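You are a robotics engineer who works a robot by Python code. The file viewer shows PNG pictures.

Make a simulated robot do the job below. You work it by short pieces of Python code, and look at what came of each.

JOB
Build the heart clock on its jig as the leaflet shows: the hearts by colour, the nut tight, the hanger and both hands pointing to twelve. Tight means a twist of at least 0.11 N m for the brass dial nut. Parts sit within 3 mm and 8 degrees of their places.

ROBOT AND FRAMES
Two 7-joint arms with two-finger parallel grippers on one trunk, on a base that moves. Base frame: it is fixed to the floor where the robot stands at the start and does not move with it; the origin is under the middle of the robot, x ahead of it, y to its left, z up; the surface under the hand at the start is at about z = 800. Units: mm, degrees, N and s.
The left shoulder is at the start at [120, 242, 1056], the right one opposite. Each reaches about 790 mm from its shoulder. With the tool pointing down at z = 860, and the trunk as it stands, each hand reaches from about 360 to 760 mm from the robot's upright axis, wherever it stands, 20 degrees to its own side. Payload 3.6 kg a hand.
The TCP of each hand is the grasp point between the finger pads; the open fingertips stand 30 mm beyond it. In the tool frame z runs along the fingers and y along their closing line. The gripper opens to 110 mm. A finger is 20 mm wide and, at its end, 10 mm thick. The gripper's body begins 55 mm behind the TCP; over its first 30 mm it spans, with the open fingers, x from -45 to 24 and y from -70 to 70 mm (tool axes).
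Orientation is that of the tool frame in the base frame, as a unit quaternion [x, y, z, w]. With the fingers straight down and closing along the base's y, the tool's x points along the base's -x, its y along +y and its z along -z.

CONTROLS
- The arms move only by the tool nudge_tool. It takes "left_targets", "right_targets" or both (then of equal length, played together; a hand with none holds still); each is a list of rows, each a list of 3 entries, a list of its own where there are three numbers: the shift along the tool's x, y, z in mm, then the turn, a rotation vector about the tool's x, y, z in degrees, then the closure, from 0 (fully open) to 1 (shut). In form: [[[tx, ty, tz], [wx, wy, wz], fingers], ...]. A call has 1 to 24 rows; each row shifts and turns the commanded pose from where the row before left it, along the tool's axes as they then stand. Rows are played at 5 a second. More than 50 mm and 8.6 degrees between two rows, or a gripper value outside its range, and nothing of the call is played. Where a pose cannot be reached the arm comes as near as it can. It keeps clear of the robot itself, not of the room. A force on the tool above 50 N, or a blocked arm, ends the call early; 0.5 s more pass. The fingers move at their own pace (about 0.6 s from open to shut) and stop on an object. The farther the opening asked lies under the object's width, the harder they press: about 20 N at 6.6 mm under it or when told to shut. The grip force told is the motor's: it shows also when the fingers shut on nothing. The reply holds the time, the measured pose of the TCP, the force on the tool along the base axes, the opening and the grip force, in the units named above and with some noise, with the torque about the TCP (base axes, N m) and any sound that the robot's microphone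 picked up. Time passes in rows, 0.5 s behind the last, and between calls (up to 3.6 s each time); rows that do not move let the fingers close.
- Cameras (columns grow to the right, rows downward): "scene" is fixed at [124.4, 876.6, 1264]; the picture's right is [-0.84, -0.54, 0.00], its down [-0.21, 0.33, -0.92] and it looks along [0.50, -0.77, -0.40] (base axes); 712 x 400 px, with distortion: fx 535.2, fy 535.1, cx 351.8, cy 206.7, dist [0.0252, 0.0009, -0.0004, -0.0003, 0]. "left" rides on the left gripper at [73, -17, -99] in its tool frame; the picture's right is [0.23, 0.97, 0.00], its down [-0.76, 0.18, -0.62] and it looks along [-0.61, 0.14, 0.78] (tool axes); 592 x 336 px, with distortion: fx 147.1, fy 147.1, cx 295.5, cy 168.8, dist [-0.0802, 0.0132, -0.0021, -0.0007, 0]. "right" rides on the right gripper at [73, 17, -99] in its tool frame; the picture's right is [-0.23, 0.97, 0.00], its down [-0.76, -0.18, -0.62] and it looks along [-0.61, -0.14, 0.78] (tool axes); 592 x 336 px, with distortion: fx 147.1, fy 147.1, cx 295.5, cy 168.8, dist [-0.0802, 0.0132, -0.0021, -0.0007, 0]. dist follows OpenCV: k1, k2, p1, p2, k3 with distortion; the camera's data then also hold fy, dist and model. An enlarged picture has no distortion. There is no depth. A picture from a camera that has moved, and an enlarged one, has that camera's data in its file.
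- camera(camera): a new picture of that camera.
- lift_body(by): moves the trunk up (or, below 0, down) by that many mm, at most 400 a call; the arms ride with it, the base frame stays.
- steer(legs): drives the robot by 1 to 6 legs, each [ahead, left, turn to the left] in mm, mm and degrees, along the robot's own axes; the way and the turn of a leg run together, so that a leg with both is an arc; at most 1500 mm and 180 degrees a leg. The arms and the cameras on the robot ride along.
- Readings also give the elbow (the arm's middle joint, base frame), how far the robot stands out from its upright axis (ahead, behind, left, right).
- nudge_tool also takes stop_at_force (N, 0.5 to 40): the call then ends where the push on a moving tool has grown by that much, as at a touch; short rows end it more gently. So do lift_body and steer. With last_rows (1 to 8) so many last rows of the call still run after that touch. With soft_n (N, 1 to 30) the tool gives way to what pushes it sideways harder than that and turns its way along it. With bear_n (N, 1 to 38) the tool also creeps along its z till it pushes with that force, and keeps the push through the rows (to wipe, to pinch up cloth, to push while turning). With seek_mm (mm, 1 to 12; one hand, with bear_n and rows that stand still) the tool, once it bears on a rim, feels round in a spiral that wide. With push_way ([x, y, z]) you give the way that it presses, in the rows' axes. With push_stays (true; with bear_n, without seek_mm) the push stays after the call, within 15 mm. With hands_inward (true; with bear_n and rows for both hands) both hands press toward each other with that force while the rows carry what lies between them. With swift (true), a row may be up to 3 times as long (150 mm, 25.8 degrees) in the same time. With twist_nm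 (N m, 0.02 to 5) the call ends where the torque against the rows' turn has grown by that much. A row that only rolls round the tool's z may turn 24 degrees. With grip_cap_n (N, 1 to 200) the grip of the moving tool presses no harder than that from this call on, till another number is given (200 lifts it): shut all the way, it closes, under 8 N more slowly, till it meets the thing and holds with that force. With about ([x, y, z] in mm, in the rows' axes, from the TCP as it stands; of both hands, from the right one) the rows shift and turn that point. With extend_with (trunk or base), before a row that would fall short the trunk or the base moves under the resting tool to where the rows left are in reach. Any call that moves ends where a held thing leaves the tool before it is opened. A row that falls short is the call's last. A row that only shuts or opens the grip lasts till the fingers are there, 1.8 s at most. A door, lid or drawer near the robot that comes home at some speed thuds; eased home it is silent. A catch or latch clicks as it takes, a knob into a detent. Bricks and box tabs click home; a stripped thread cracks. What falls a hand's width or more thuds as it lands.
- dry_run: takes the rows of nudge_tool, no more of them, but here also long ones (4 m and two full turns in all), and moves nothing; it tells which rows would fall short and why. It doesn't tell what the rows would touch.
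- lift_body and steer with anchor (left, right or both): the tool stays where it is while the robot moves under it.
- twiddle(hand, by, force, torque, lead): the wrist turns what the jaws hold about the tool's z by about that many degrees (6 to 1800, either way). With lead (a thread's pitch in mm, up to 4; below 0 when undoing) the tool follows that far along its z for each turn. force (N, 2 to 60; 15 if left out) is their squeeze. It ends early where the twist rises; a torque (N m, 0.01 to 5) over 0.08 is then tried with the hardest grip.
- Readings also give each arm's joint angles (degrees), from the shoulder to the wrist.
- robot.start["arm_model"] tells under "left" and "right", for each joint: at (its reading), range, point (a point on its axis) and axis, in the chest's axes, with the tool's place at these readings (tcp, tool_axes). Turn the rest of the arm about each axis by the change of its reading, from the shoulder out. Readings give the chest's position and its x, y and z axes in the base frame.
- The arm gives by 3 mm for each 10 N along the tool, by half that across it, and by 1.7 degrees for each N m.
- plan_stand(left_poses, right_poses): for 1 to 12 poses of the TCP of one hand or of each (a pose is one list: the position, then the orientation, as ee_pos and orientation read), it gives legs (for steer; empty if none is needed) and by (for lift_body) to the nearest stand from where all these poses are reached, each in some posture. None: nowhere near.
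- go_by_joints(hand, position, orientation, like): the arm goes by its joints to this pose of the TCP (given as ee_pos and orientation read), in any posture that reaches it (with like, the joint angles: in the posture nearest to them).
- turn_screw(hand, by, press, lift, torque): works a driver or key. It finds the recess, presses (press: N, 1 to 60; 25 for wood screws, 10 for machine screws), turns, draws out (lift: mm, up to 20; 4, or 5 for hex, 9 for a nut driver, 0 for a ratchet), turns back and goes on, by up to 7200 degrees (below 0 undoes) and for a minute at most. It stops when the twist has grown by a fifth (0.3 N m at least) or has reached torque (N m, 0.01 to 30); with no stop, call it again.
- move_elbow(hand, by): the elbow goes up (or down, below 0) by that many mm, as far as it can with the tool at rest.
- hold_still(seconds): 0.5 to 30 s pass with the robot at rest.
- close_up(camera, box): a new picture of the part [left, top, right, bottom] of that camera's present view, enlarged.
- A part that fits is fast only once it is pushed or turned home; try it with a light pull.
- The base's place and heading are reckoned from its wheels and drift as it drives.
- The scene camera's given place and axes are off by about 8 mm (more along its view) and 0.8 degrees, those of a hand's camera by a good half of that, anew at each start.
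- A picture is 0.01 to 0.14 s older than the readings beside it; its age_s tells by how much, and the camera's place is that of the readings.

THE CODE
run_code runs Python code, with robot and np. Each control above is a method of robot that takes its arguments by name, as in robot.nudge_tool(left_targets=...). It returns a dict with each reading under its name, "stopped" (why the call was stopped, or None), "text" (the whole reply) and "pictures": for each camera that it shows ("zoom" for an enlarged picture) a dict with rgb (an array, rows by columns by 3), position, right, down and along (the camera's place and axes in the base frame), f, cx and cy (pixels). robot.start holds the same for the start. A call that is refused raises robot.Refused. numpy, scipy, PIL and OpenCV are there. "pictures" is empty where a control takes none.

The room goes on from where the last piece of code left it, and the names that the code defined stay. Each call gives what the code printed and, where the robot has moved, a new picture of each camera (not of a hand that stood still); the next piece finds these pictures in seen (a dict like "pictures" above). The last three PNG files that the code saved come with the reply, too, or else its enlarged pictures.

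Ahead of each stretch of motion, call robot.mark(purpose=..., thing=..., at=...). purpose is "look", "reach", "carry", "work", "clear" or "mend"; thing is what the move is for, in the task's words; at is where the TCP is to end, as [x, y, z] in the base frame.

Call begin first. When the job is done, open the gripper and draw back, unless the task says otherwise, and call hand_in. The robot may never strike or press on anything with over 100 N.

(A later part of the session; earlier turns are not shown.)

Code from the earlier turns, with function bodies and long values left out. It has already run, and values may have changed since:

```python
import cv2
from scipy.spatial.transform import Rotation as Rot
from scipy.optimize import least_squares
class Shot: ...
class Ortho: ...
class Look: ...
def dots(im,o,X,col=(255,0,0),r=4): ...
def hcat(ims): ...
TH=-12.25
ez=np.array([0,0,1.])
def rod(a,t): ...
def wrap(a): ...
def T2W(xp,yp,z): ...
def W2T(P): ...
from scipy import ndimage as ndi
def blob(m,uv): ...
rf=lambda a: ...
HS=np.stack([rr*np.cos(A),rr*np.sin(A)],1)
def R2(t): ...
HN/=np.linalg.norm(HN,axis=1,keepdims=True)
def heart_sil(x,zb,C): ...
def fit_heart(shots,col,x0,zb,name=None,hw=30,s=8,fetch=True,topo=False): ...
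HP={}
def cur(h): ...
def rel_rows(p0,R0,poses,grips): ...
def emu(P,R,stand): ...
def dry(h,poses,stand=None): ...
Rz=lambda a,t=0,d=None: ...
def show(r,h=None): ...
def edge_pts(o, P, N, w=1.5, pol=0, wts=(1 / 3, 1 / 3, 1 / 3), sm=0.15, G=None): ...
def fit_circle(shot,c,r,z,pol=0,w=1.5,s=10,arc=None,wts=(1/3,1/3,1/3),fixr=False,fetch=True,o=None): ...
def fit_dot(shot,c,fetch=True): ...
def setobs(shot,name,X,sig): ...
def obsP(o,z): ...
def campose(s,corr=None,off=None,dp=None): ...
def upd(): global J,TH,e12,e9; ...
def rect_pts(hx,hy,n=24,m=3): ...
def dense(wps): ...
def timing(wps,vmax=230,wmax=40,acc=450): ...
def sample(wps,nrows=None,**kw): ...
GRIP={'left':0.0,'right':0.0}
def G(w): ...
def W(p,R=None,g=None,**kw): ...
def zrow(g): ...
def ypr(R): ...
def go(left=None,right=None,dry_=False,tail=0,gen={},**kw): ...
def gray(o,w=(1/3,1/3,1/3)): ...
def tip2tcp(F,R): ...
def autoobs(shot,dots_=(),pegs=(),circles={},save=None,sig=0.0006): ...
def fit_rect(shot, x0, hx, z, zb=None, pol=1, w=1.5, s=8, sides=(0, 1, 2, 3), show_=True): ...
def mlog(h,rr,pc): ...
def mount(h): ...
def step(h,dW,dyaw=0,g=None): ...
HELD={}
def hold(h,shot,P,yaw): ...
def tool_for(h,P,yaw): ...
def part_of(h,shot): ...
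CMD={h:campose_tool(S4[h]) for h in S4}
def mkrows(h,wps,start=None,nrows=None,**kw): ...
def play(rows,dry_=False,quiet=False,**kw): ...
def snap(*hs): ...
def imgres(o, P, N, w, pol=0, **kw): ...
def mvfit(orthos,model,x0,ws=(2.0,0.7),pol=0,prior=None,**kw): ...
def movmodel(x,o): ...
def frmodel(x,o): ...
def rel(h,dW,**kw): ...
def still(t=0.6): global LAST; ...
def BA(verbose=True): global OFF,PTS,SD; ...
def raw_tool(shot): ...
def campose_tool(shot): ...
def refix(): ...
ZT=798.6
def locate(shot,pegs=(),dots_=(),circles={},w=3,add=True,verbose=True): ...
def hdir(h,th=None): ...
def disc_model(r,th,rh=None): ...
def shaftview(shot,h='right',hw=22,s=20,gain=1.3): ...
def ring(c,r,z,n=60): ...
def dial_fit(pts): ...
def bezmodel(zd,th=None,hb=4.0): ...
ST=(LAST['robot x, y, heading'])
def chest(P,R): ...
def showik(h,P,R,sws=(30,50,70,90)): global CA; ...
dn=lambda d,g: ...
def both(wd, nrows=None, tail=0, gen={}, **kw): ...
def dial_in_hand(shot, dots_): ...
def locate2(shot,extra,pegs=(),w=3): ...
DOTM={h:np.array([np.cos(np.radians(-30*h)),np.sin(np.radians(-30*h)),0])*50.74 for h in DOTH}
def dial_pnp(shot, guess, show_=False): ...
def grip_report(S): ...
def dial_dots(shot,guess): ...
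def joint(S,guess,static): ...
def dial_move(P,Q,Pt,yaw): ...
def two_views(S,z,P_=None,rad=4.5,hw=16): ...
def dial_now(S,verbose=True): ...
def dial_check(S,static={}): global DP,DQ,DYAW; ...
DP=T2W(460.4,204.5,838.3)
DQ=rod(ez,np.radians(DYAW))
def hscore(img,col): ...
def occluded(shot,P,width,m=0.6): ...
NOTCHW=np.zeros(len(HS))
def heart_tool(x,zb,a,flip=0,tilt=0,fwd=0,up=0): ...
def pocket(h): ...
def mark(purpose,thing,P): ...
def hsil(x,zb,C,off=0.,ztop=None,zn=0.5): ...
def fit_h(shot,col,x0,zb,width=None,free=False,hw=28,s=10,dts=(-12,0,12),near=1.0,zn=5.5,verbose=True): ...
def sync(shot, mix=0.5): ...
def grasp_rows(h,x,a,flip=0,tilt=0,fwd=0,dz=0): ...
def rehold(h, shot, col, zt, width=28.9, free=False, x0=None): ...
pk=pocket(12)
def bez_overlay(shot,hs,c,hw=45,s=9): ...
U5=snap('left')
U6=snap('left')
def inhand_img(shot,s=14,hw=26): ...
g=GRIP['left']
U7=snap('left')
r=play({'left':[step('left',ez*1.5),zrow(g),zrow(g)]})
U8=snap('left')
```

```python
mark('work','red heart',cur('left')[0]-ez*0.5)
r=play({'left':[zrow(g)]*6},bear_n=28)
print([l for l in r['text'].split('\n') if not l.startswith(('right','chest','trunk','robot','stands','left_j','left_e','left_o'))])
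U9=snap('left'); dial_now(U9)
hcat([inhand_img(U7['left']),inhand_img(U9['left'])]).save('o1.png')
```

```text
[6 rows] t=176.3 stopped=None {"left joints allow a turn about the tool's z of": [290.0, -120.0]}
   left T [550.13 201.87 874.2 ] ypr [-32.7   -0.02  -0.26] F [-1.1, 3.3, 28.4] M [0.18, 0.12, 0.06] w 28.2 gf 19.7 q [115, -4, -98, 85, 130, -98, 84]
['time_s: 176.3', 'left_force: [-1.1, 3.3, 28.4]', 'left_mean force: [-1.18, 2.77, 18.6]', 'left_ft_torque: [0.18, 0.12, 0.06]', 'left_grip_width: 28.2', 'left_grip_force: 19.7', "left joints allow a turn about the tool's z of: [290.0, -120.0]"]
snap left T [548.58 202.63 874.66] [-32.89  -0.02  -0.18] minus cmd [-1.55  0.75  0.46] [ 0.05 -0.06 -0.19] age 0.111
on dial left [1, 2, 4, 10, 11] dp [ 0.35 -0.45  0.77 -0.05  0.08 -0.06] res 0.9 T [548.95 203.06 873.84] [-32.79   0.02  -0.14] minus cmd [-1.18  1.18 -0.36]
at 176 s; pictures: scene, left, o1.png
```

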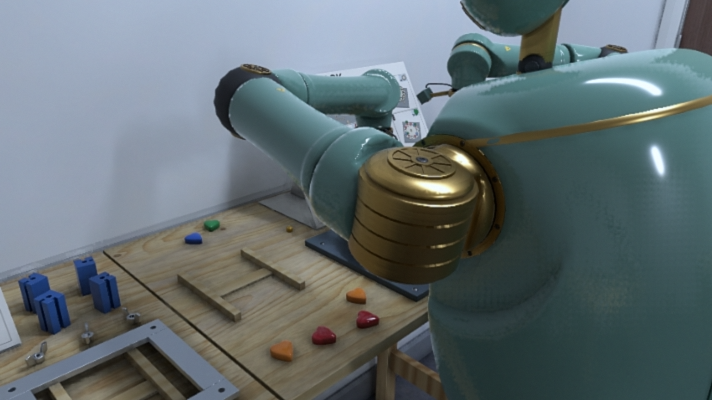

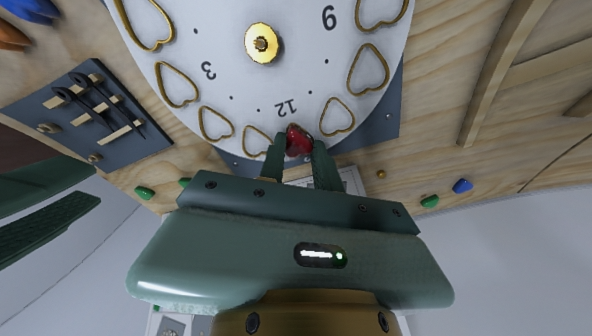

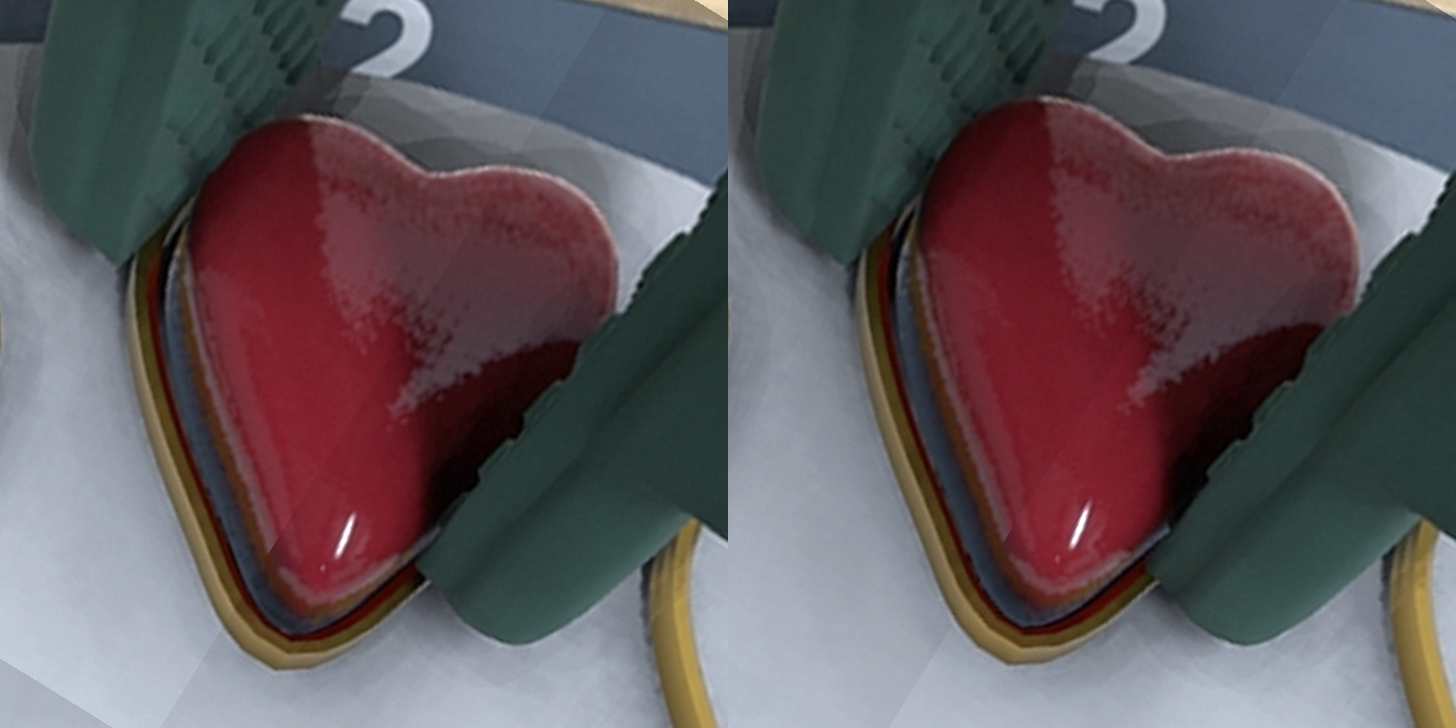

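```python
def fit_seated(shot,k,zb,width=None,far_only=True,hw=24,s=12,x0=None,freez=False,off=0.3,ztop=8.6):
    o=Ortho(shot,zb+ztop,k[:2],hw,s); C=campose(shot)[0]; img=cv2.GaussianBlur(o.img.astype(float),(0,0),1.0); x=np.array(k if x0 is None else x0,float)
    for ww in (1.5,0.8,0.4):
        P,N,f=hsil(x,zb,C,off,ztop); w=np.clip(-f*4,0,1)*NOTCHW
        if width is not None: w=w*~occluded(shot,P,width)
        t=np.arange(-ww,ww+1e-6,0.04); uv=o.uv(P[:,None,:]+t[None,:,None]*np.c_[N,np.zeros(len(N))][:,None,:])
        v=np.stack([ndi.map_coordinates(img[...,j],[uv[...,1],uv[...,0]],order=3,mode='nearest') for j in range(3)],-1)
        d=np.linalg.norm(np.gradient(v,0.04,axis=1),axis=-1); kk=d.argmax(1); st=d.max(1); st[(kk==0)|(kk==len(t)-1)]=0
        w=w*np.clip(st/(np.percentile(st[w>0],35)+1e-9),0,1); Q=P[:,:2]+t[kk][:,None]*N
        ff=least_squares(lambda y:np.r_[((Q-((HS+HN*off)@R2(y[2]).T+y[:2]))*N).sum(1)*w,(y[2]-k[2])*0.05],x,loss='cauchy',f_scale=0.15); x=ff.x
    im=o.pil(None,1.2,0.9); dots(im,o,hsil(x,zb,C,off,ztop)[0][w>0.05],(255,255,255),1)
    v=k[:2]-C[:2]; print('seated: minus pocket',W2T(np.r_[x[:2]-k[:2],0])[:2].round(2),'rot',round(x[2]-k[2],1),'n',int((w>0.3).sum()),'res',np.median(np.abs(ff.fun[:-1][w>0.3])).round(2),'shift per mm of height',W2T(np.r_[v/(C[2]-zb-ztop),0])[:2].round(2))
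    return x,im
ims=[]
for S_ in (U5,U6,U7,U8,U9):
    x,im=fit_seated(S_['left'],pk,DP[2],28.9); ims.append(im)
hcat([ims[1],ims[4]]).save('o1.png')
```

```text
seated: minus pocket [ 1.29 -0.5 ] rot -1.0 n 24 res 0.06 shift per mm of height [ 0.52 -0.18]
seated: minus pocket [ 1.2 -0.5] rot -0.9 n 24 res 0.05 shift per mm of height [ 0.52 -0.18]
seated: minus pocket [ 1.38 -0.47] rot -1.2 n 24 res 0.08 shift per mm of height [ 0.52 -0.18]
seated: minus pocket [ 1.79 -0.51] rot -0.8 n 23 res 0.06 shift per mm of height [ 0.51 -0.18]
seated: minus pocket [ 1.18 -0.01] rot -1.7 n 25 res 0.11 shift per mm of height [ 0.53 -0.18]
at 176 s; pictures: o1.png
```

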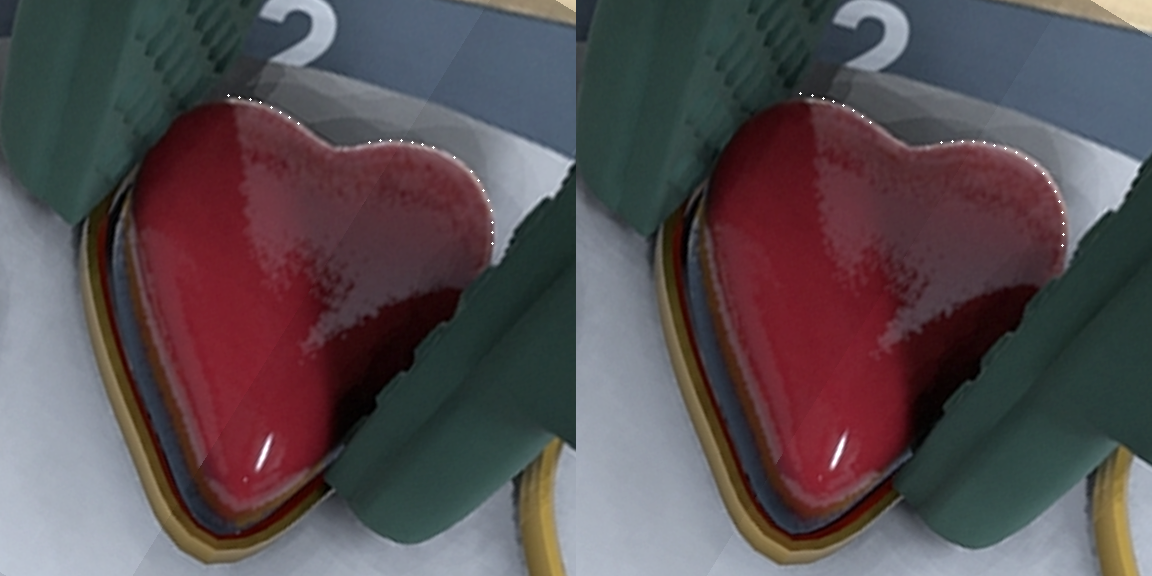

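```python
print(U9['left'].r['text'][:600])
still(0.5)
UA=snap('left','right'); dial_now(UA)
Look(UA['right'],np.r_[pk[:2],843],32,900).pil(1.2).save('o1.png')
```

```text
taken
still t 176.8 {'left': (array([550.13, 201.87, 874.2 ]), [-0.5, 4.6, 26.3]), 'right': (array([489.82,   6.57, 925.7 ]), [0.0, 0.0, 0.8])} [241.7, 245.7, 1061.7]
snap left T [548.66 202.62 874.64] [-32.89  -0.03  -0.2 ] minus cmd [-1.46  0.75  0.44] [ 0.05 -0.03 -0.19] age 0.12
snap right T [492.07   5.9  925.18] [-149.87   -0.05   -0.02] minus cmd [-0.36  0.34 -0.12] [-0.01 -0.07 -0.1 ] age 0.119
on dial left [1, 2, 4, 10, 11] dp [ 0.35 -0.54  0.81 -0.05  0.08 -0.06] res 1.0 T [549.02 203.07 873.74] [-32.79   0.01  -0.16] minus cmd [-1.11  1.19 -0.46]
on dial right [1, 2, 4, 5, 7, 8, 10, 11] dp [-1.01 -0.33  1.18  0.17  0.19 -0.07] res 1.0 T [491.72   6.42 923.82] [-149.69   -0.19    0.12] minus cmd [-0.71  0.86 -1.47]
at 177 s; pictures: scene, o1.png
```

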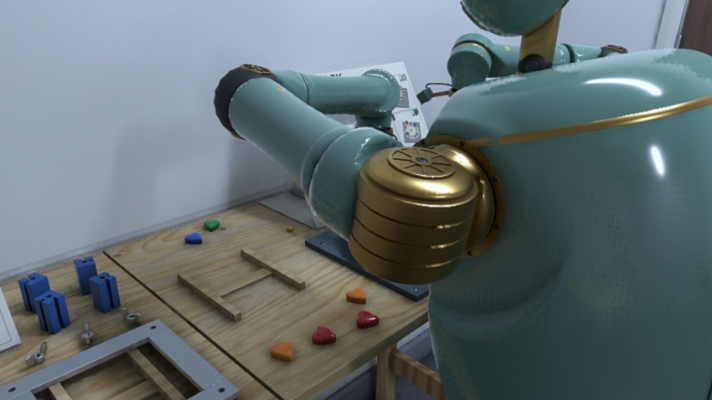

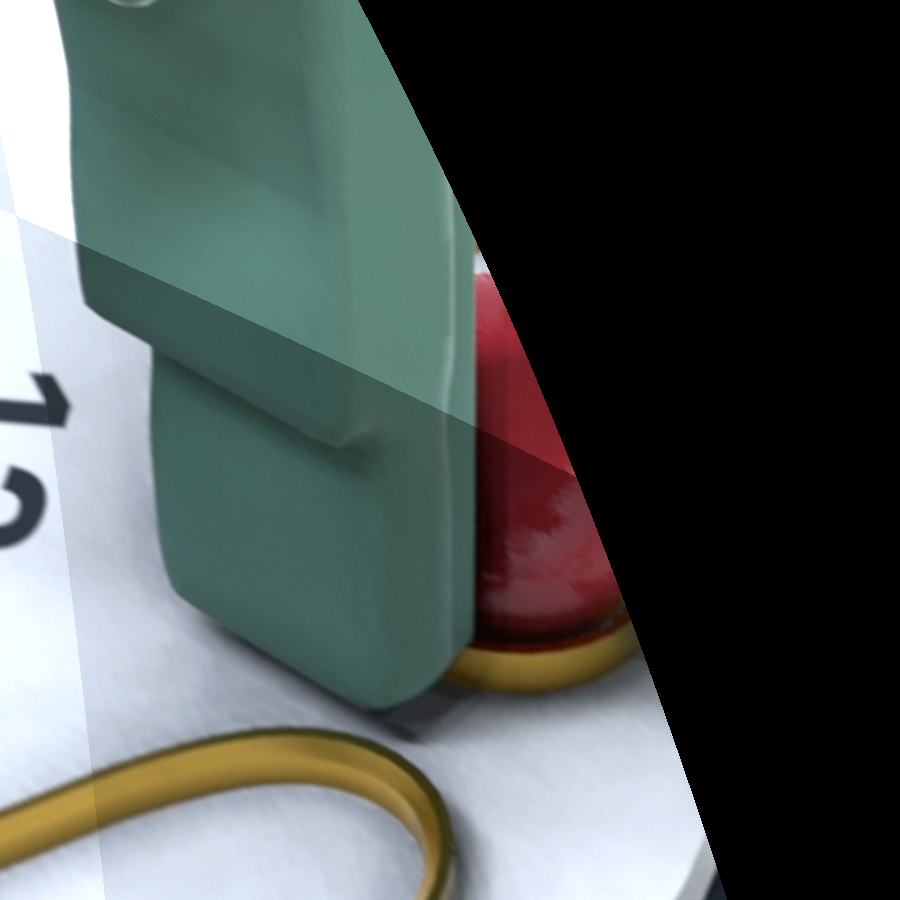

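```python
mark('work','red heart',cur('left')[0]+ez*1.5)
r=play({'left':[step('left',ez*4.5),step('left',ez*4),step('left',ez*2),zrow(g),zrow(g)]})
print([l for l in r['text'].split('\n') if l.startswith(('left_force','left_mean','sound','stopped'))])
UB=snap('left'); dial_now(UB)
x,im=fit_seated(UB['left'],pk,DP[2],28.9)
hcat([inhand_img(U9['left']),inhand_img(UB['left'])]).save('o1.png')
```

```text
[5 rows] t=177.9 stopped=None {"left joints allow a turn about the tool's z of": [290.0, -120.0]}
   left T [550.11 201.97 874.5 ] ypr [-32.8   -0.02  -0.26] F [-2.7, 0.6, 2.1] M [0.03, 0.03, -0.03] w 28.2 gf 19.5 q [116, -4, -99, 86, 130, -98, 84]
['left_force: [-2.7, 0.6, 2.1]', 'left_mean force: [-1.37, 0.6, 3.06]']
snap left T [548.74 202.71 875.01] [-32.95  -0.13  -0.18] minus cmd [-1.39  0.84 -9.69] [ 0.13  0.02 -0.25] age 0.109
on dial left [1, 2, 4, 10, 11] dp [ 0.4  -0.23  0.59 -0.01  0.07 -0.07] res 0.6 T [549.12 203.15 874.42] [-32.85  -0.12  -0.17] minus cmd [ -1.01   1.27 -10.28]
seated: minus pocket [ 1.57 -0.41] rot -1.1 n 23 res 0.06 shift per mm of height [ 0.52 -0.18]
at 178 s; pictures: scene, o1.png
```

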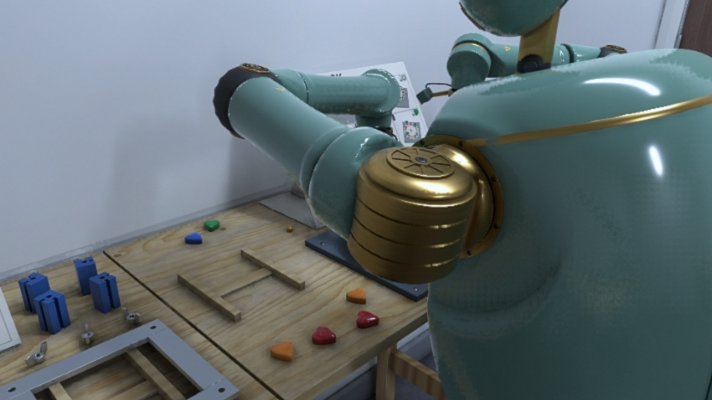

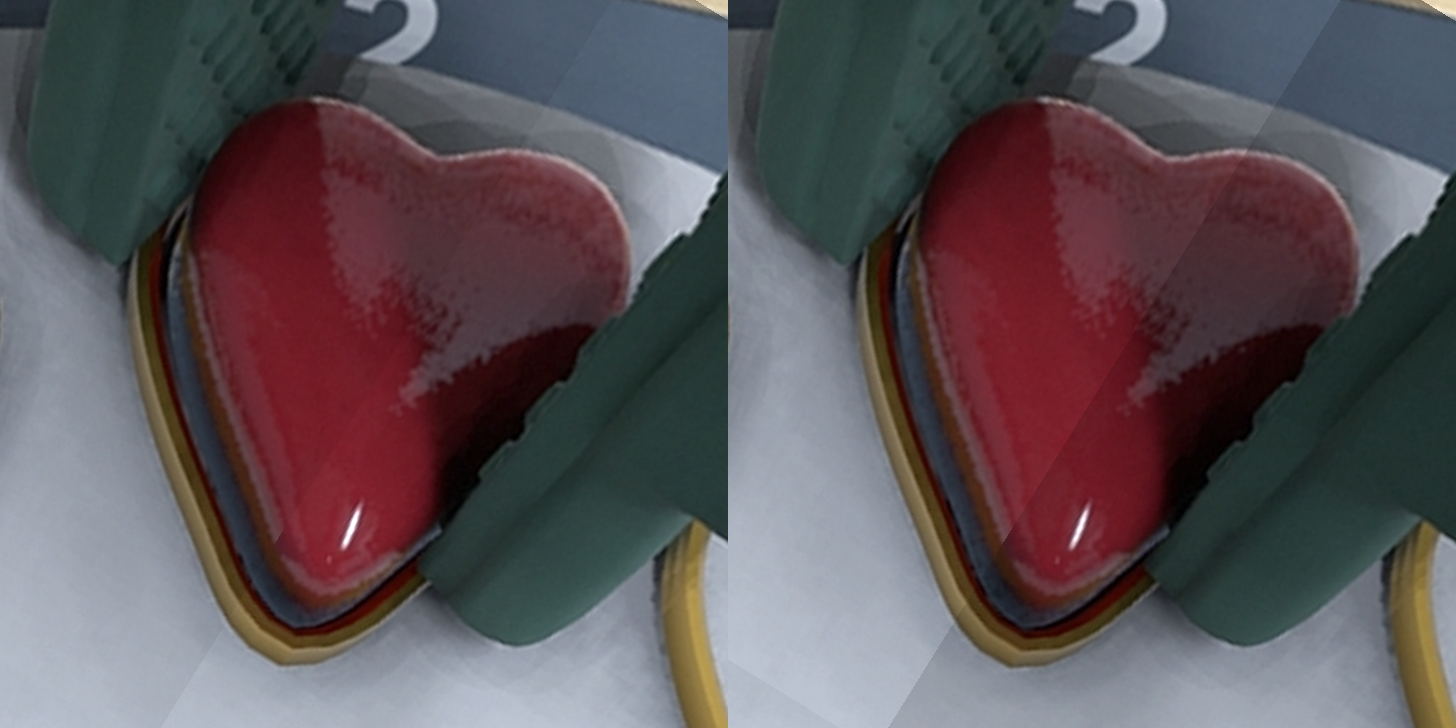

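```python
r=play({'left':[step('left',ez*3.2),zrow(g),zrow(g)]})
print([l for l in r['text'].split('\n') if l.startswith(('left_force','left_mean','sound','stopped'))])
UC=snap('left'); dial_now(UC)
x,im=fit_seated(UC['left'],pk,DP[2],28.9)
hcat([inhand_img(UB['left']),inhand_img(UC['left'])]).save('o1.png')
```

```text
[3 rows] t=178.6 stopped=None {"left joints allow a turn about the tool's z of": [290.0, -120.0]}
   left T [549.77 202.1  875.4 ] ypr [-32.95  -0.32  -0.13] F [-2.0, 0.8, -1.0] M [0.04, 0.07, 0.04] w 28.2 gf 19.7 q [116, -4, -98, 86, 130, -98, 84]
['left_force: [-2.0, 0.8, -1.0]', 'left_mean force: [-1.65, 1.0, -0.77]']
snap left T [548.63 203.62 875.2 ] [-32.85  -0.22  -0.17] minus cmd [ -1.5    1.74 -12.7 ] [ 0.2   0.09 -0.15] age 0.108
on dial left [1, 2, 4, 10, 11] dp [-0.27  0.4   0.51 -0.02 -0.   -0.03] res 0.5 T [549.16 203.13 875.08] [-32.82  -0.19  -0.19] minus cmd [ -0.97   1.26 -12.82]
seated: minus pocket [ 1.97 -0.22] rot -1.6 n 26 res 0.11 shift per mm of height [ 0.52 -0.18]
at 179 s; pictures: scene, o1.png
```

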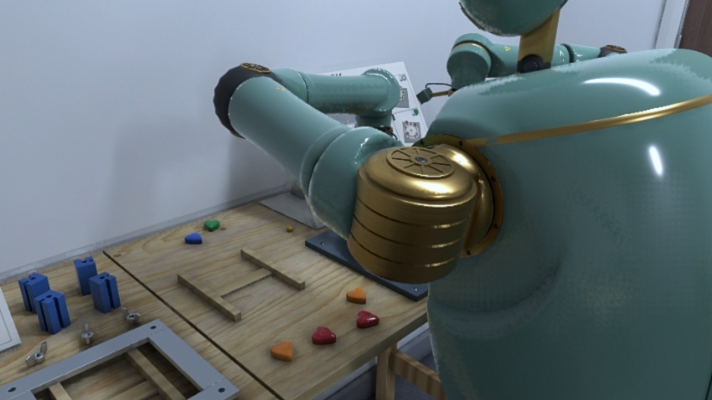

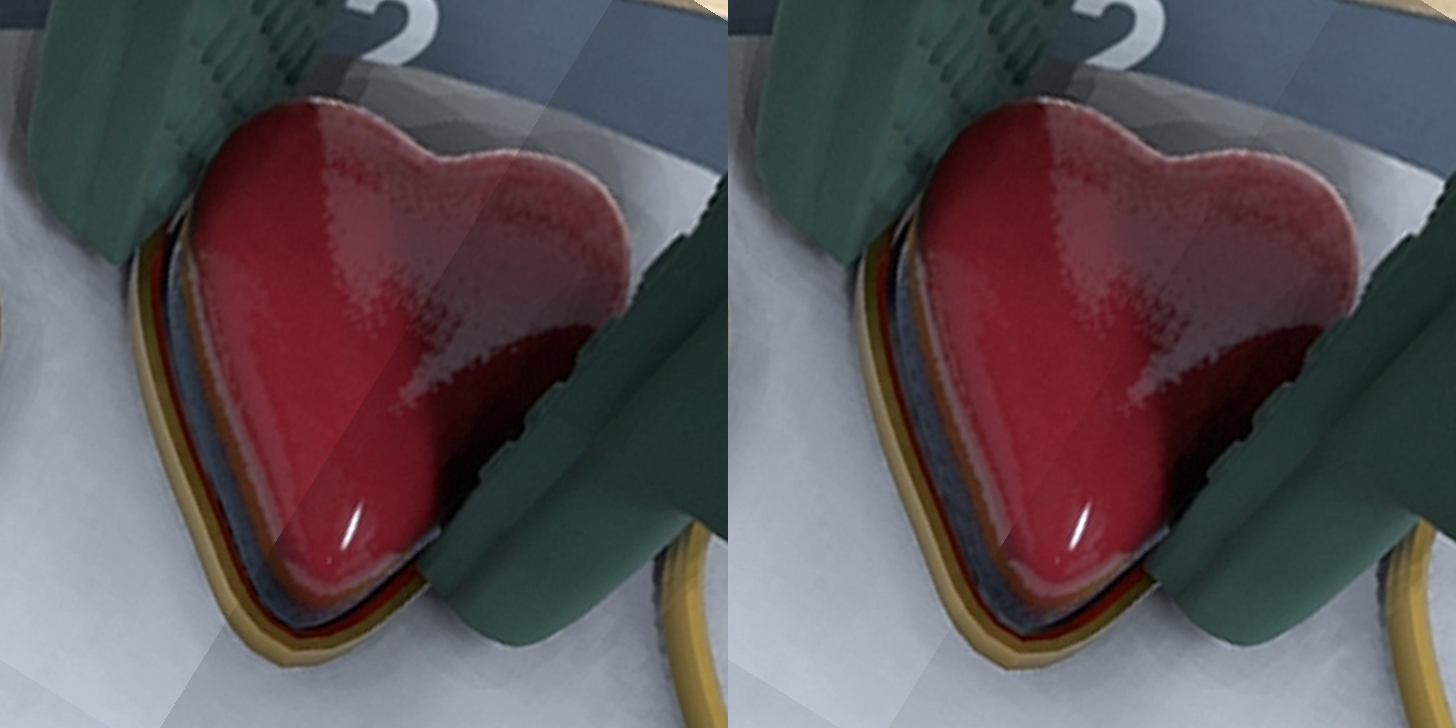

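```python
sync(UC['left']); CMD['right']=campose_tool(UA['right'])
def poseq(p,R): return [float(v) for v in p]+[float(v) for v in Rot.from_matrix(R).as_quat()]
def longrow(h,p,R,g=0.6):
    p0,R0=CMD[h]; return [(R0.T@(p-p0)).tolist(),Rot.from_matrix(R0.T@R).as_rotvec(degrees=True).tolist(),g]
for h,n,a,fl in (('left','r2',-31,0),('left','r1',-31,0),('right','b1',31,1),('right','b2',-31,1)):
    p,R=heart_tool(HP[n],ZT,a,fl); print(n,W2T(p),ypr(R))
    print('  ',robot.dry_run(**{h+'_targets':[longrow(h,p,R)]})['text'])
    print('  ',robot.plan_stand(**{h+'_poses':[poseq(p,R),poseq(p+ez*60,R)]})['text'])
print(ST if 'ST' in globals() else '')
print(robot.start['chest position'],robot.start['chest axes'],robot.start['trunk travel left (down, up)'])
```

```text
r2 [360.56 420.35 835.7 ] [ 5.59 -0.    0.  ]
   left hand would fall short: row 1 (row 1: the arm would meet the robot's body; short by 86.0 mm and 11.0 degrees; the last pose is in reach with the trunk moved by 100.0 mm; with extend_with the robot looks for a place from which the rows are in reach)
   legs: [[-75.0, 0.0, 0.0]]
by: 0.0
r1 [375.69 489.07 835.7 ] [-7.63 -0.    0.  ]
   left hand would fall short: row 1 (row 1: joint 4 at its end (1 is at the shoulder); short by 80.0 mm and 6.0 degrees; the last pose is in reach with the trunk moved by 100.0 mm; with extend_with the robot looks for a place from which the rows are in reach)
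   legs: [[-75.0, 0.0, 0.0]]
by: 0.0
b1 [362.14  22.13 835.7 ] [-146.85   -0.      0.  ]
   right hand would fall short: row 1 (row 1: joint 4 at its end (1 is at the shoulder); short by 98.0 mm and 1.0 degrees; the last pose is in reach with the trunk moved by 150.0 mm; with extend_with the robot looks for a place from which the rows are in reach)
   legs: []
by: 200.0
b2 [359.19 -79.6  835.7 ] [140.55  -0.     0.  ]
   right hand would fall short: row 1 (row 1: joint 4 at its end (1 is at the shoulder); short by 102.0 mm and 38.0 degrees; the last pose is in reach with the trunk moved by 100.0 mm; with extend_with the robot looks for a place from which the rows are in reach)
   legs: []
by: 100.0
[146.4, 263.6, -11.6]
[103.1, 0.0, 1061.5] [[0.9594, 0.0, -0.2819], [0.0, 1.0, 0.0], [0.2819, 0.0, 0.9594]] [-175.0, 588.0]
at 179 s; pictures: scene
```

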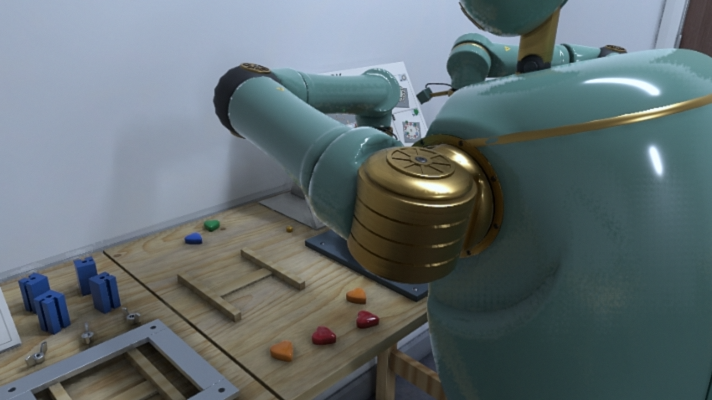

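```python
p0=CMD['left'][0]
mark('clear','red heart',p0+ez*36)
rows=[step('left',-ez*2.0),zrow(G(38))]
rows+=mkrows('left',[W(p0+ez*36,None,G(40))],start=(p0-ez*2,CMD['left'][1]))[0]
for r_ in rows[2:]: r_[2]=G(38)
r=play({'left':rows})
UD=snap('left','right'); dial_now(UD)
x,im=fit_seated(UD['left'],pk,DP[2],38)
hcat([im,Look(UD['right'],np.r_[pk[:2],843],28,576).pil(1.2),Look(UD['left'],np.r_[pk[:2],843],28,576).pil(1.2)]).save('o1.png')
mark('reach','red heart',heart_tool(HP['r2'],ZT,-31)[0])
LAST=r=robot.lift_body(by=180,anchor='both')
print(r['text'])
```

```text
[6 rows] t=180.3 stopped=None {"left joints allow a turn about the tool's z of": [290.0, -120.0]}
   left T [549.49 202.45 914.  ] ypr [-32.95  -0.32  -0.13] F [-0.3, 0.7, -0.1] M [0.0, 0.03, 0.01] w 38.3 gf 0.2 q [120, -4, -97, 85, 136, -101, 85]
snap left T [548.62 201.88 912.86] [-32.89  -0.26  -0.18] minus cmd [-0.55 -1.25  1.78] [ 0.06  0.04 -0.07] age 0.105
snap right T [493.48   5.51 923.87] [-149.79    0.08   -0.08] minus cmd [ 1.79 -0.88  0.05] [ 0.11  0.32 -0.1 ] age 0.138
on dial left [1, 2, 4, 10, 11] dp [ 0.75 -0.43  1.59 -0.02  0.07 -0.02] res 0.6 T [549.58 202.5  911.37] [-32.83  -0.26  -0.13] minus cmd [ 0.42 -0.63  0.28]
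on dial right [1, 2, 4, 5, 7, 8, 10, 11] dp [-0.41 -0.04  0.14  0.02  0.04 -0.04] res 0.6 T [493.37   5.82 923.71] [-149.73    0.06   -0.07] minus cmd [ 1.68 -0.58 -0.11]
seated: minus pocket [ 1.06 -0.4 ] rot -2.0 n 39 res 0.08 shift per mm of height [ 0.4  -0.14]
time_s: 183.7
left_ee_pos: [579.6, 80.2, 912.6]
left_orientation: [0.384, 0.923, 0.0, -0.003]
left_force: [0.2, 0.3, -1.2]
left_ft_torque: [-0.02, 0.0, 0.02]
left_grip_width: 38.3
left_grip_force: 0.1
left_joint angles: [87.3, -9.9, -106.0, 61.3, 115.1, -87.2, 64.5]
left_elbow: [523.7, 352.9, 1185.9]
right_ee_pos: [482.0, -98.6, 923.0]
right_orientation: [0.988, 0.156, -0.001, 0.0]
right_force: [-0.1, 0.6, 1.0]
right_ft_torque: [0.0, -0.02, -0.01]
right_grip_width: 46.4
right_grip_force: 0.0
right_joint angles: [89.9, 60.4, -106.9, 114.6, -126.7, 84.6, 2.5]
right_elbow: [269.6, -269.6, 1216.0]
trunk travel left (down, up): [-355.0, 408.0]
robot x, y, heading: [146.4, 263.6, -11.6]
stands out: [520.0, 319.0, 303.0, 571.0]
chest position: [179.0, 257.4, 1241.9]
chest axes: [[0.974, -0.2016, -0.1037], [0.2028, 0.9792, 0.0003], [0.1015, -0.0213, 0.9946]]
at 184 s; pictures: scene, left, o1.png
```

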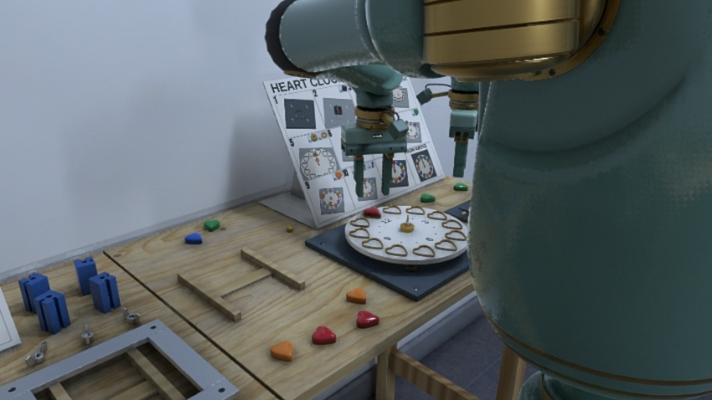

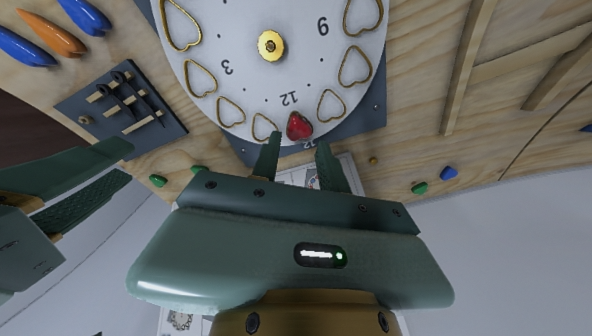

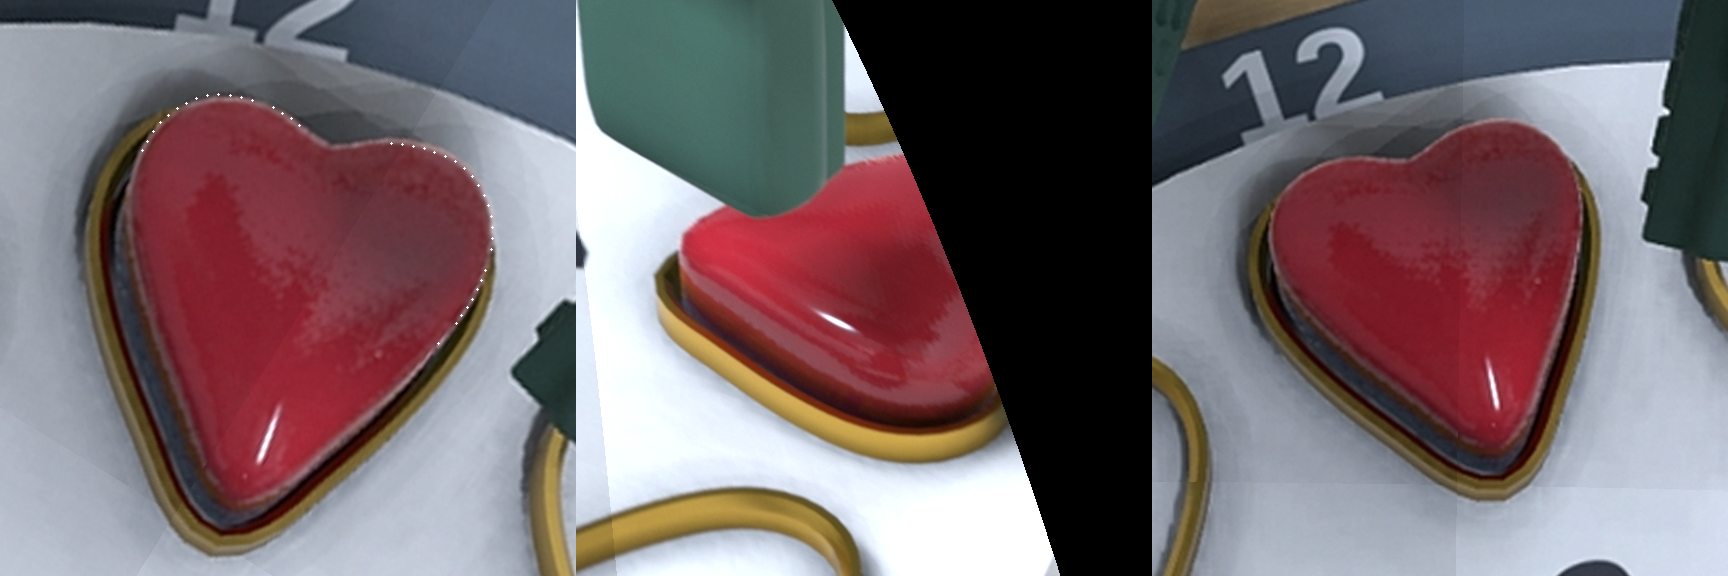

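```python
UE=snap('left','right'); dial_now(UE); Sx=Shot('scene')
def scene_reg(Sx):
    dd=dial_dots(Sx,(DP,DQ))
    def res(dp):
        C,R=campose(Sx,dp=dp); r=[dp/np.array([2,2,2]+[.1]*3)]
        for k,d in dd: q=R@(DP+DQ@DOTM[k]-C); r.append((q/np.linalg.norm(q)-d)/0.0002)
        return np.concatenate(r)
    f=least_squares(res,np.zeros(6),loss='soft_l1',f_scale=2); Sx.dp=f.x; print('scene on dial',[k for k,_ in dd],f.x,np.abs(f.fun[6:]).max() if dd else None)
ims=[]
for n,col in (('r1','red'),('r2','red'),('o1','orange'),('o2','orange')):
    x,im=fit_h(Sx,col,HP[n],ZT,hw=34,s=6,free=True,zn=1.5); ims.append(im); print(n,W2T(np.r_[HP[n][:2],0]),HP[n][2]-TH)
hcat(ims).save('o2.png')
scene_reg(Sx)
L=Look(Sx,np.r_[pk[:2],843],30,900,asp=0.7); im=L.pil(1.2)
for z,off,c in ((0,2.63,(0,255,255)),(4,2.63,(0,255,255)),(10,0,(255,255,255))): dots(im,L,np.c_[(HS+HN*off)@R2(pk[2]).T+pk[:2],np.full(len(HS),DP[2]+z)],c,1)
k=HP['r2']; L2=Look(Sx,np.r_[k[:2],803],30,900,asp=0.7); im2=L2.pil(1.2)
for z,off,c in ((0,0,(0,255,255)),(10,0,(255,255,255))): dots(im2,L2,np.c_[(HS+HN*off)@R2(k[2]).T+k[:2],np.full(len(HS),ZT+z)],c,1)
hcat([im,im2]).save('o1.png')
```

```text
snap left T [548.5 200.9 911.9] [-32.84  -0.27  -0.09] minus cmd [-0.66 -2.23  0.81] [ 0.13 -0.02 -0.02] age 0.121
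snap right T [493.27   5.08 923.81] [-149.81    0.08   -0.19] minus cmd [ 1.59 -1.31 -0.01] [ 0.22  0.35 -0.11] age 0.12
on dial left [1, 2, 4, 10, 11] dp [ 0.68  0.03  0.65 -0.02  0.03  0.01] res 0.4 T [549.19 201.45 911.42] [-32.83  -0.26  -0.06] minus cmd [ 0.03 -1.67  0.33]
on dial right [1, 2, 4, 5, 7, 8, 10, 11] dp [-0.76 -0.7   0.87  0.04  0.11 -0.02] res 0.8 T [493.19   5.61 922.64] [-149.73    0.05   -0.11] minus cmd [ 1.5  -0.78 -1.18]
heart red T [371.57 485.76 798.6 ] rot 23.1 | mask fit diff [-0.21 -0.17  0.09] off,ztop [-0.08 10.16] res 0.07 n 103
r1 [374.2  486.93   0.  ] 23.365570344297243
heart red T [357.   417.18 798.6 ] rot 36.9 | mask fit diff [ 0.24 -0.64 -0.75] off,ztop [-0.23 10.53] res 0.08 n 96
r2 [359.59 417.93   0.  ] 36.59278163576303
heart orange T [383.36 545.2  798.6 ] rot -7.6 | mask fit diff [ 0.03 -0.37  2.08] off,ztop [ 0.04 10.84] res 0.07 n 80
o1 [387.01 545.54   0.  ] -9.375990020790134
heart orange T [407.47 384.03 798.6 ] rot -2.6 | mask fit diff [ 0.37 -0.42 -2.27] off,ztop [-0.4  11.36] res 0.05 n 83
o2 [411.44 383.43   0.  ] -4.135664968031993
scene on dial [1, 2, 4, 5, 7, 8, 10, 11] [ 0.04  0.43 -0.3  -0.01 -0.02 -0.02] 0.2297513518367128
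at 184 s; pictures: o2.png, o1.png
```

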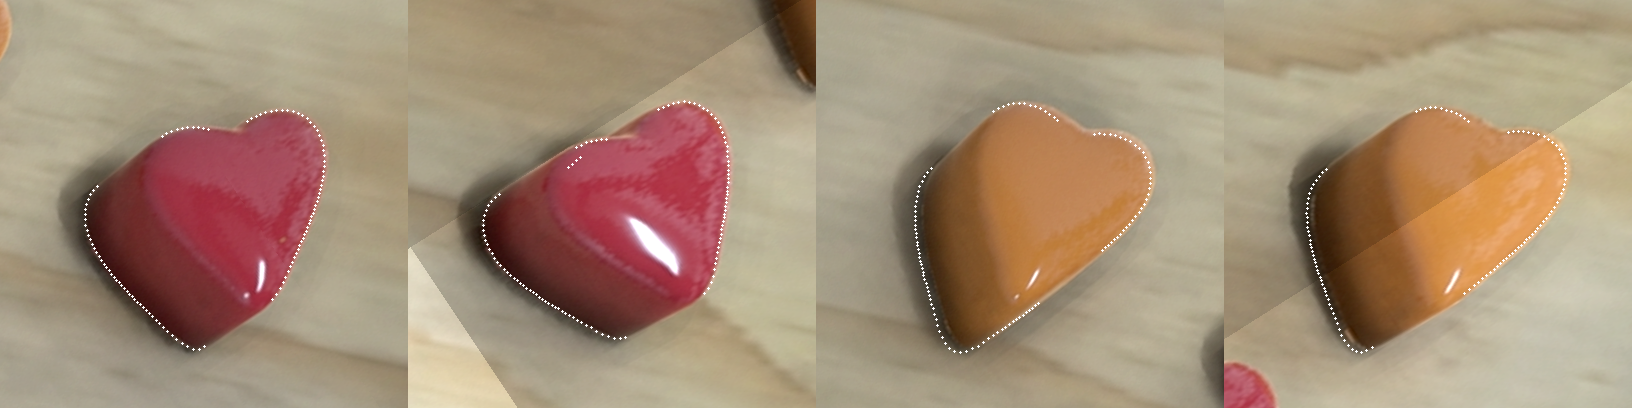

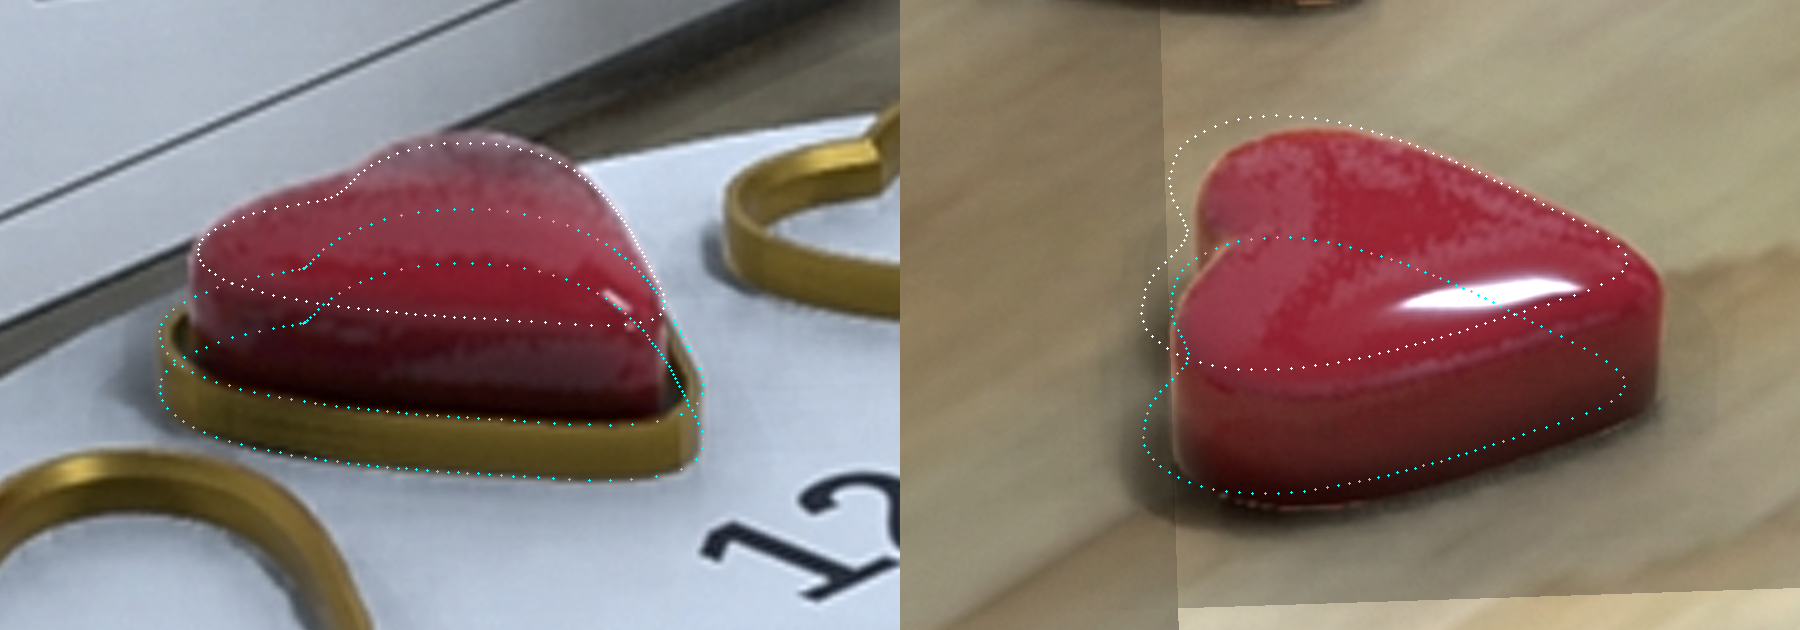

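```python
for n,v in dict(r1=(371.8,486,23.1),r2=(357.3,417.3,36.9),o1=(384,545.2,-8),o2=(408.3,383.8,-3)).items(): HP[n]=np.r_[T2W(v[0],v[1],0)[:2],TH+v[2]]
sync(UE['left']); sync(UE['right'])
pL,RL=heart_tool(HP['r2'],ZT,-31,up=24)
wl=[W(T2W(385,385,905),Rz(0),G(46),r=70),W(pL,RL,G(46))]
r=go(wl,dry_=True)
if 'every row' in r['text']:
    mark('reach','red heart',pL-ez*24)
    r=go(wl)
    V1=snap('left'); x,im=fit_h(V1['left'],'red',HP['r2'],ZT,width=46); x_,im2=fit_h(V1['left'],'red',HP['r1'],ZT,width=46); hcat([im,im2]).save('o1.png')
```

```text
11 rows: every row is in reach
[11 rows] t=186.3 stopped=None {"left joints allow a turn about the tool's z of": [310.0, -40.0]}
   left T [358.14 418.33 858.1 ] ypr [ 5.92  0.13 -0.34] F [-0.3, -0.2, 0.0] M [0.02, 0.02, 0.03] w 46.2 gf 0.1 q [89, 29, -127, 129, 78, -75, 136]
snap left T [358.55 419.88 859.59] [ 5.87  0.19 -0.32] minus cmd [ 0.29  0.16 -0.11] [-0.34 -0.15 -0.03] age 0.114
heart red T [358.32 416.93 798.6 ] rot 37.7 | mask fit diff [-0.17 -0.01 -0.97] off,ztop [0.25 9.8 ] res 0.05 n 93
heart red T [371.94 485.25 798.6 ] rot 23.5 | mask fit diff [-0.22 -0.09  1.86] off,ztop [-0.   9.8] res 0.04 n 39
at 186 s; pictures: scene, left, o1.png
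```

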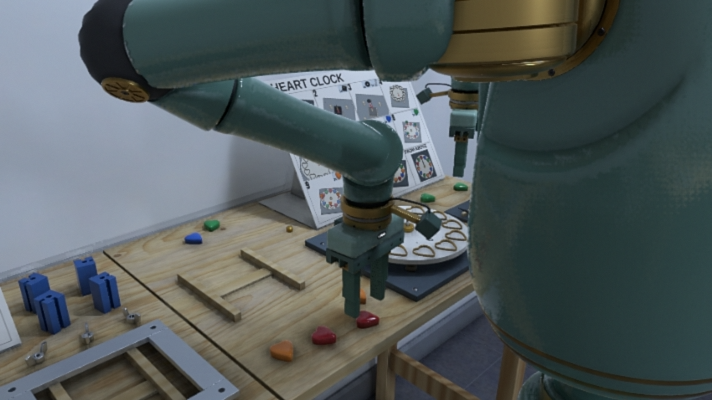

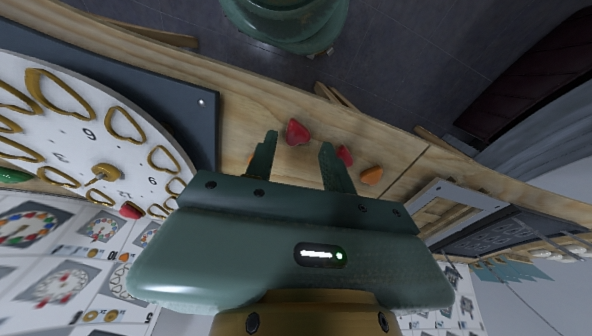

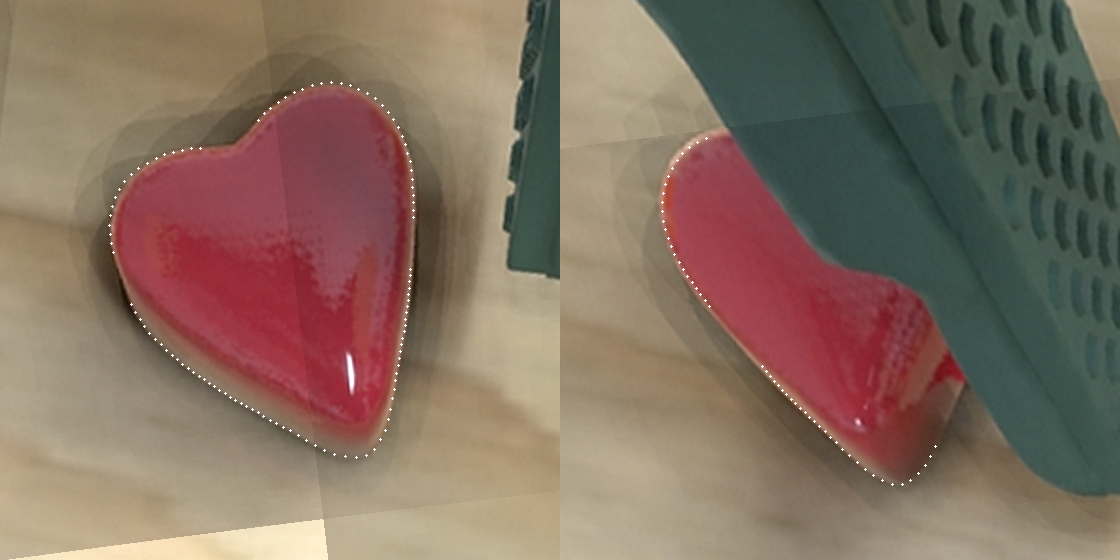

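```python
COL={'r':'red','b':'blue','g':'green','o':'orange'}
WID={0:29.7,31:28.9,90:31.3}
HZ={}
def after_grip(h,n,a):
    S=snap(h)[h]; p,R=campose_tool(S); zr=cur(h)[0][2]; zt=(p[2]+zr)/2-ZT   # height of the TCP over the heart's underside
    x,im=fit_h(S,COL[n[0]],HP[n],p[2]-zt,width=WID[abs(a)],dts=(0,))
    hold(h,S,np.r_[x[:2],p[2]-zt],x[2]); CMD[h]=(p+ez*(zr-p[2])/2,R); HZ[h]=zt
    return im
def seat_pose(h,hr):
    k=pocket(hr); return tool_for(h,np.r_[k[:2],DP[2]],k[2])
def over_pocket(h,n,hr,a,S=None):
    S=S or snap(h); dial_now({h:S[h]}); k=pocket(hr)
    P,y,Q=part_of(h,S[h]); x,im=fit_h(S[h],COL[n[0]],np.r_[P[:2],y],P[2],width=WID[abs(a)],dts=(0,),verbose=True)
    print('by grip',W2T(P-np.r_[k[:2],DP[2]]),round(wrap(y-k[2]),1),'by picture',W2T(np.r_[x[:2],P[2]]-np.r_[k[:2],DP[2]]),round(wrap(x[2]-k[2]),1))
    sync(S[h]); e=np.r_[(x[:2]+P[:2])/2,P[2]]-np.r_[k[:2],DP[2]]; ey=wrap((x[2]-k[2]))/2+wrap(y-k[2])/2
    return e,ey,hcat([im,bez_overlay(S[h],((hr-2)%12+1,hr,hr%12+1),k,56,5)])
HP['r2']=x; sync(V1['left'])
rows,p=grasp_rows('left',HP['r2'],-31,dz=-0.3)
mark('reach','red heart',p)
r=play({'left':rows})
im=after_grip('left','r2',-31)
pT,RT=seat_pose('left',5); print(W2T(pT),ypr(RT))
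p0=CMD['left'][0]
wl=[W(p0+ez*66,None,r=40),W(pT+ez*28+T2W(0,25,0),RT,r=35),W(pT+ez*10,RT,v=90)]
r=go(wl,dry_=True)
if 'every row' in r['text'] and 27<LAST['left_grip_width']<30:
    mark('carry','red heart',pT)
    r=go(wl)
    e,ey,im2=over_pocket('left','r2',5,-31); hcat([im,im2]).save('o1.png')
```

```text
[5 rows] t=188.2 stopped=None {"left joints allow a turn about the tool's z of": [310.0, -40.0]}
   left T [357.88 419.5  836.6 ] ypr [6.49 0.1  0.35] F [-0.1, 0.8, 2.4] M [-0.01, 0.06, -0.01] w 28.2 gf 20.0 q [86, 28, -128, 126, 76, -74, 136]
snap left T [355.9  420.34 836.51] [6.37 0.03 0.46] minus cmd [-3.34  0.97  1.11] [ 0.46 -0.07 -0.34] age 0.128
heart red T [356.23 418.63 798.56] rot 38.7 | mask fit diff [-0.56 -0.27 -0.53] off,ztop [0.23 9.8 ] res 0.04 n 70
held left [-0.12 -2.04 37.94]
[385.67 164.98 876.26] [-33.83   0.03   0.46]
12 rows: every row is in reach
[12 rows] t=191.2 stopped=None {"left joints allow a turn about the tool's z of": [270.0, -80.0]}
   left T [391.44 162.17 884.8 ] ypr [-33.42   0.27   0.24] F [0.5, 0.2, 0.6] M [0.01, -0.01, 0.01] w 28.2 gf 20.1 q [87, -15, -113, 87, 105, -82, 95]
snap left T [390.75 164.16 885.31] [-33.48   0.39   0.22] minus cmd [ 5.08 -0.82 -0.95] [-0.43 -0.08  0.35] age 0.107
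on dial left [4, 7, 8, 10, 11] dp [-0.82 -0.31 -0.3   0.01 -0.01 -0.03] res 0.4 T [390.04 163.54 885.33] [-33.46   0.39   0.2 ] minus cmd [ 4.37 -1.44 -0.93]
heart red T [389.19 162.05 847.38] rot -1.4 | mask fit diff [-0.33 -0.27  2.81] off,ztop [0.  9.8] res 0.04 n 64
by grip [ 4.48 -1.73  9.08] 0.4 by picture [ 4.37 -1.42  9.08] 0.1
at 191 s; pictures: scene, left, o1.png
```

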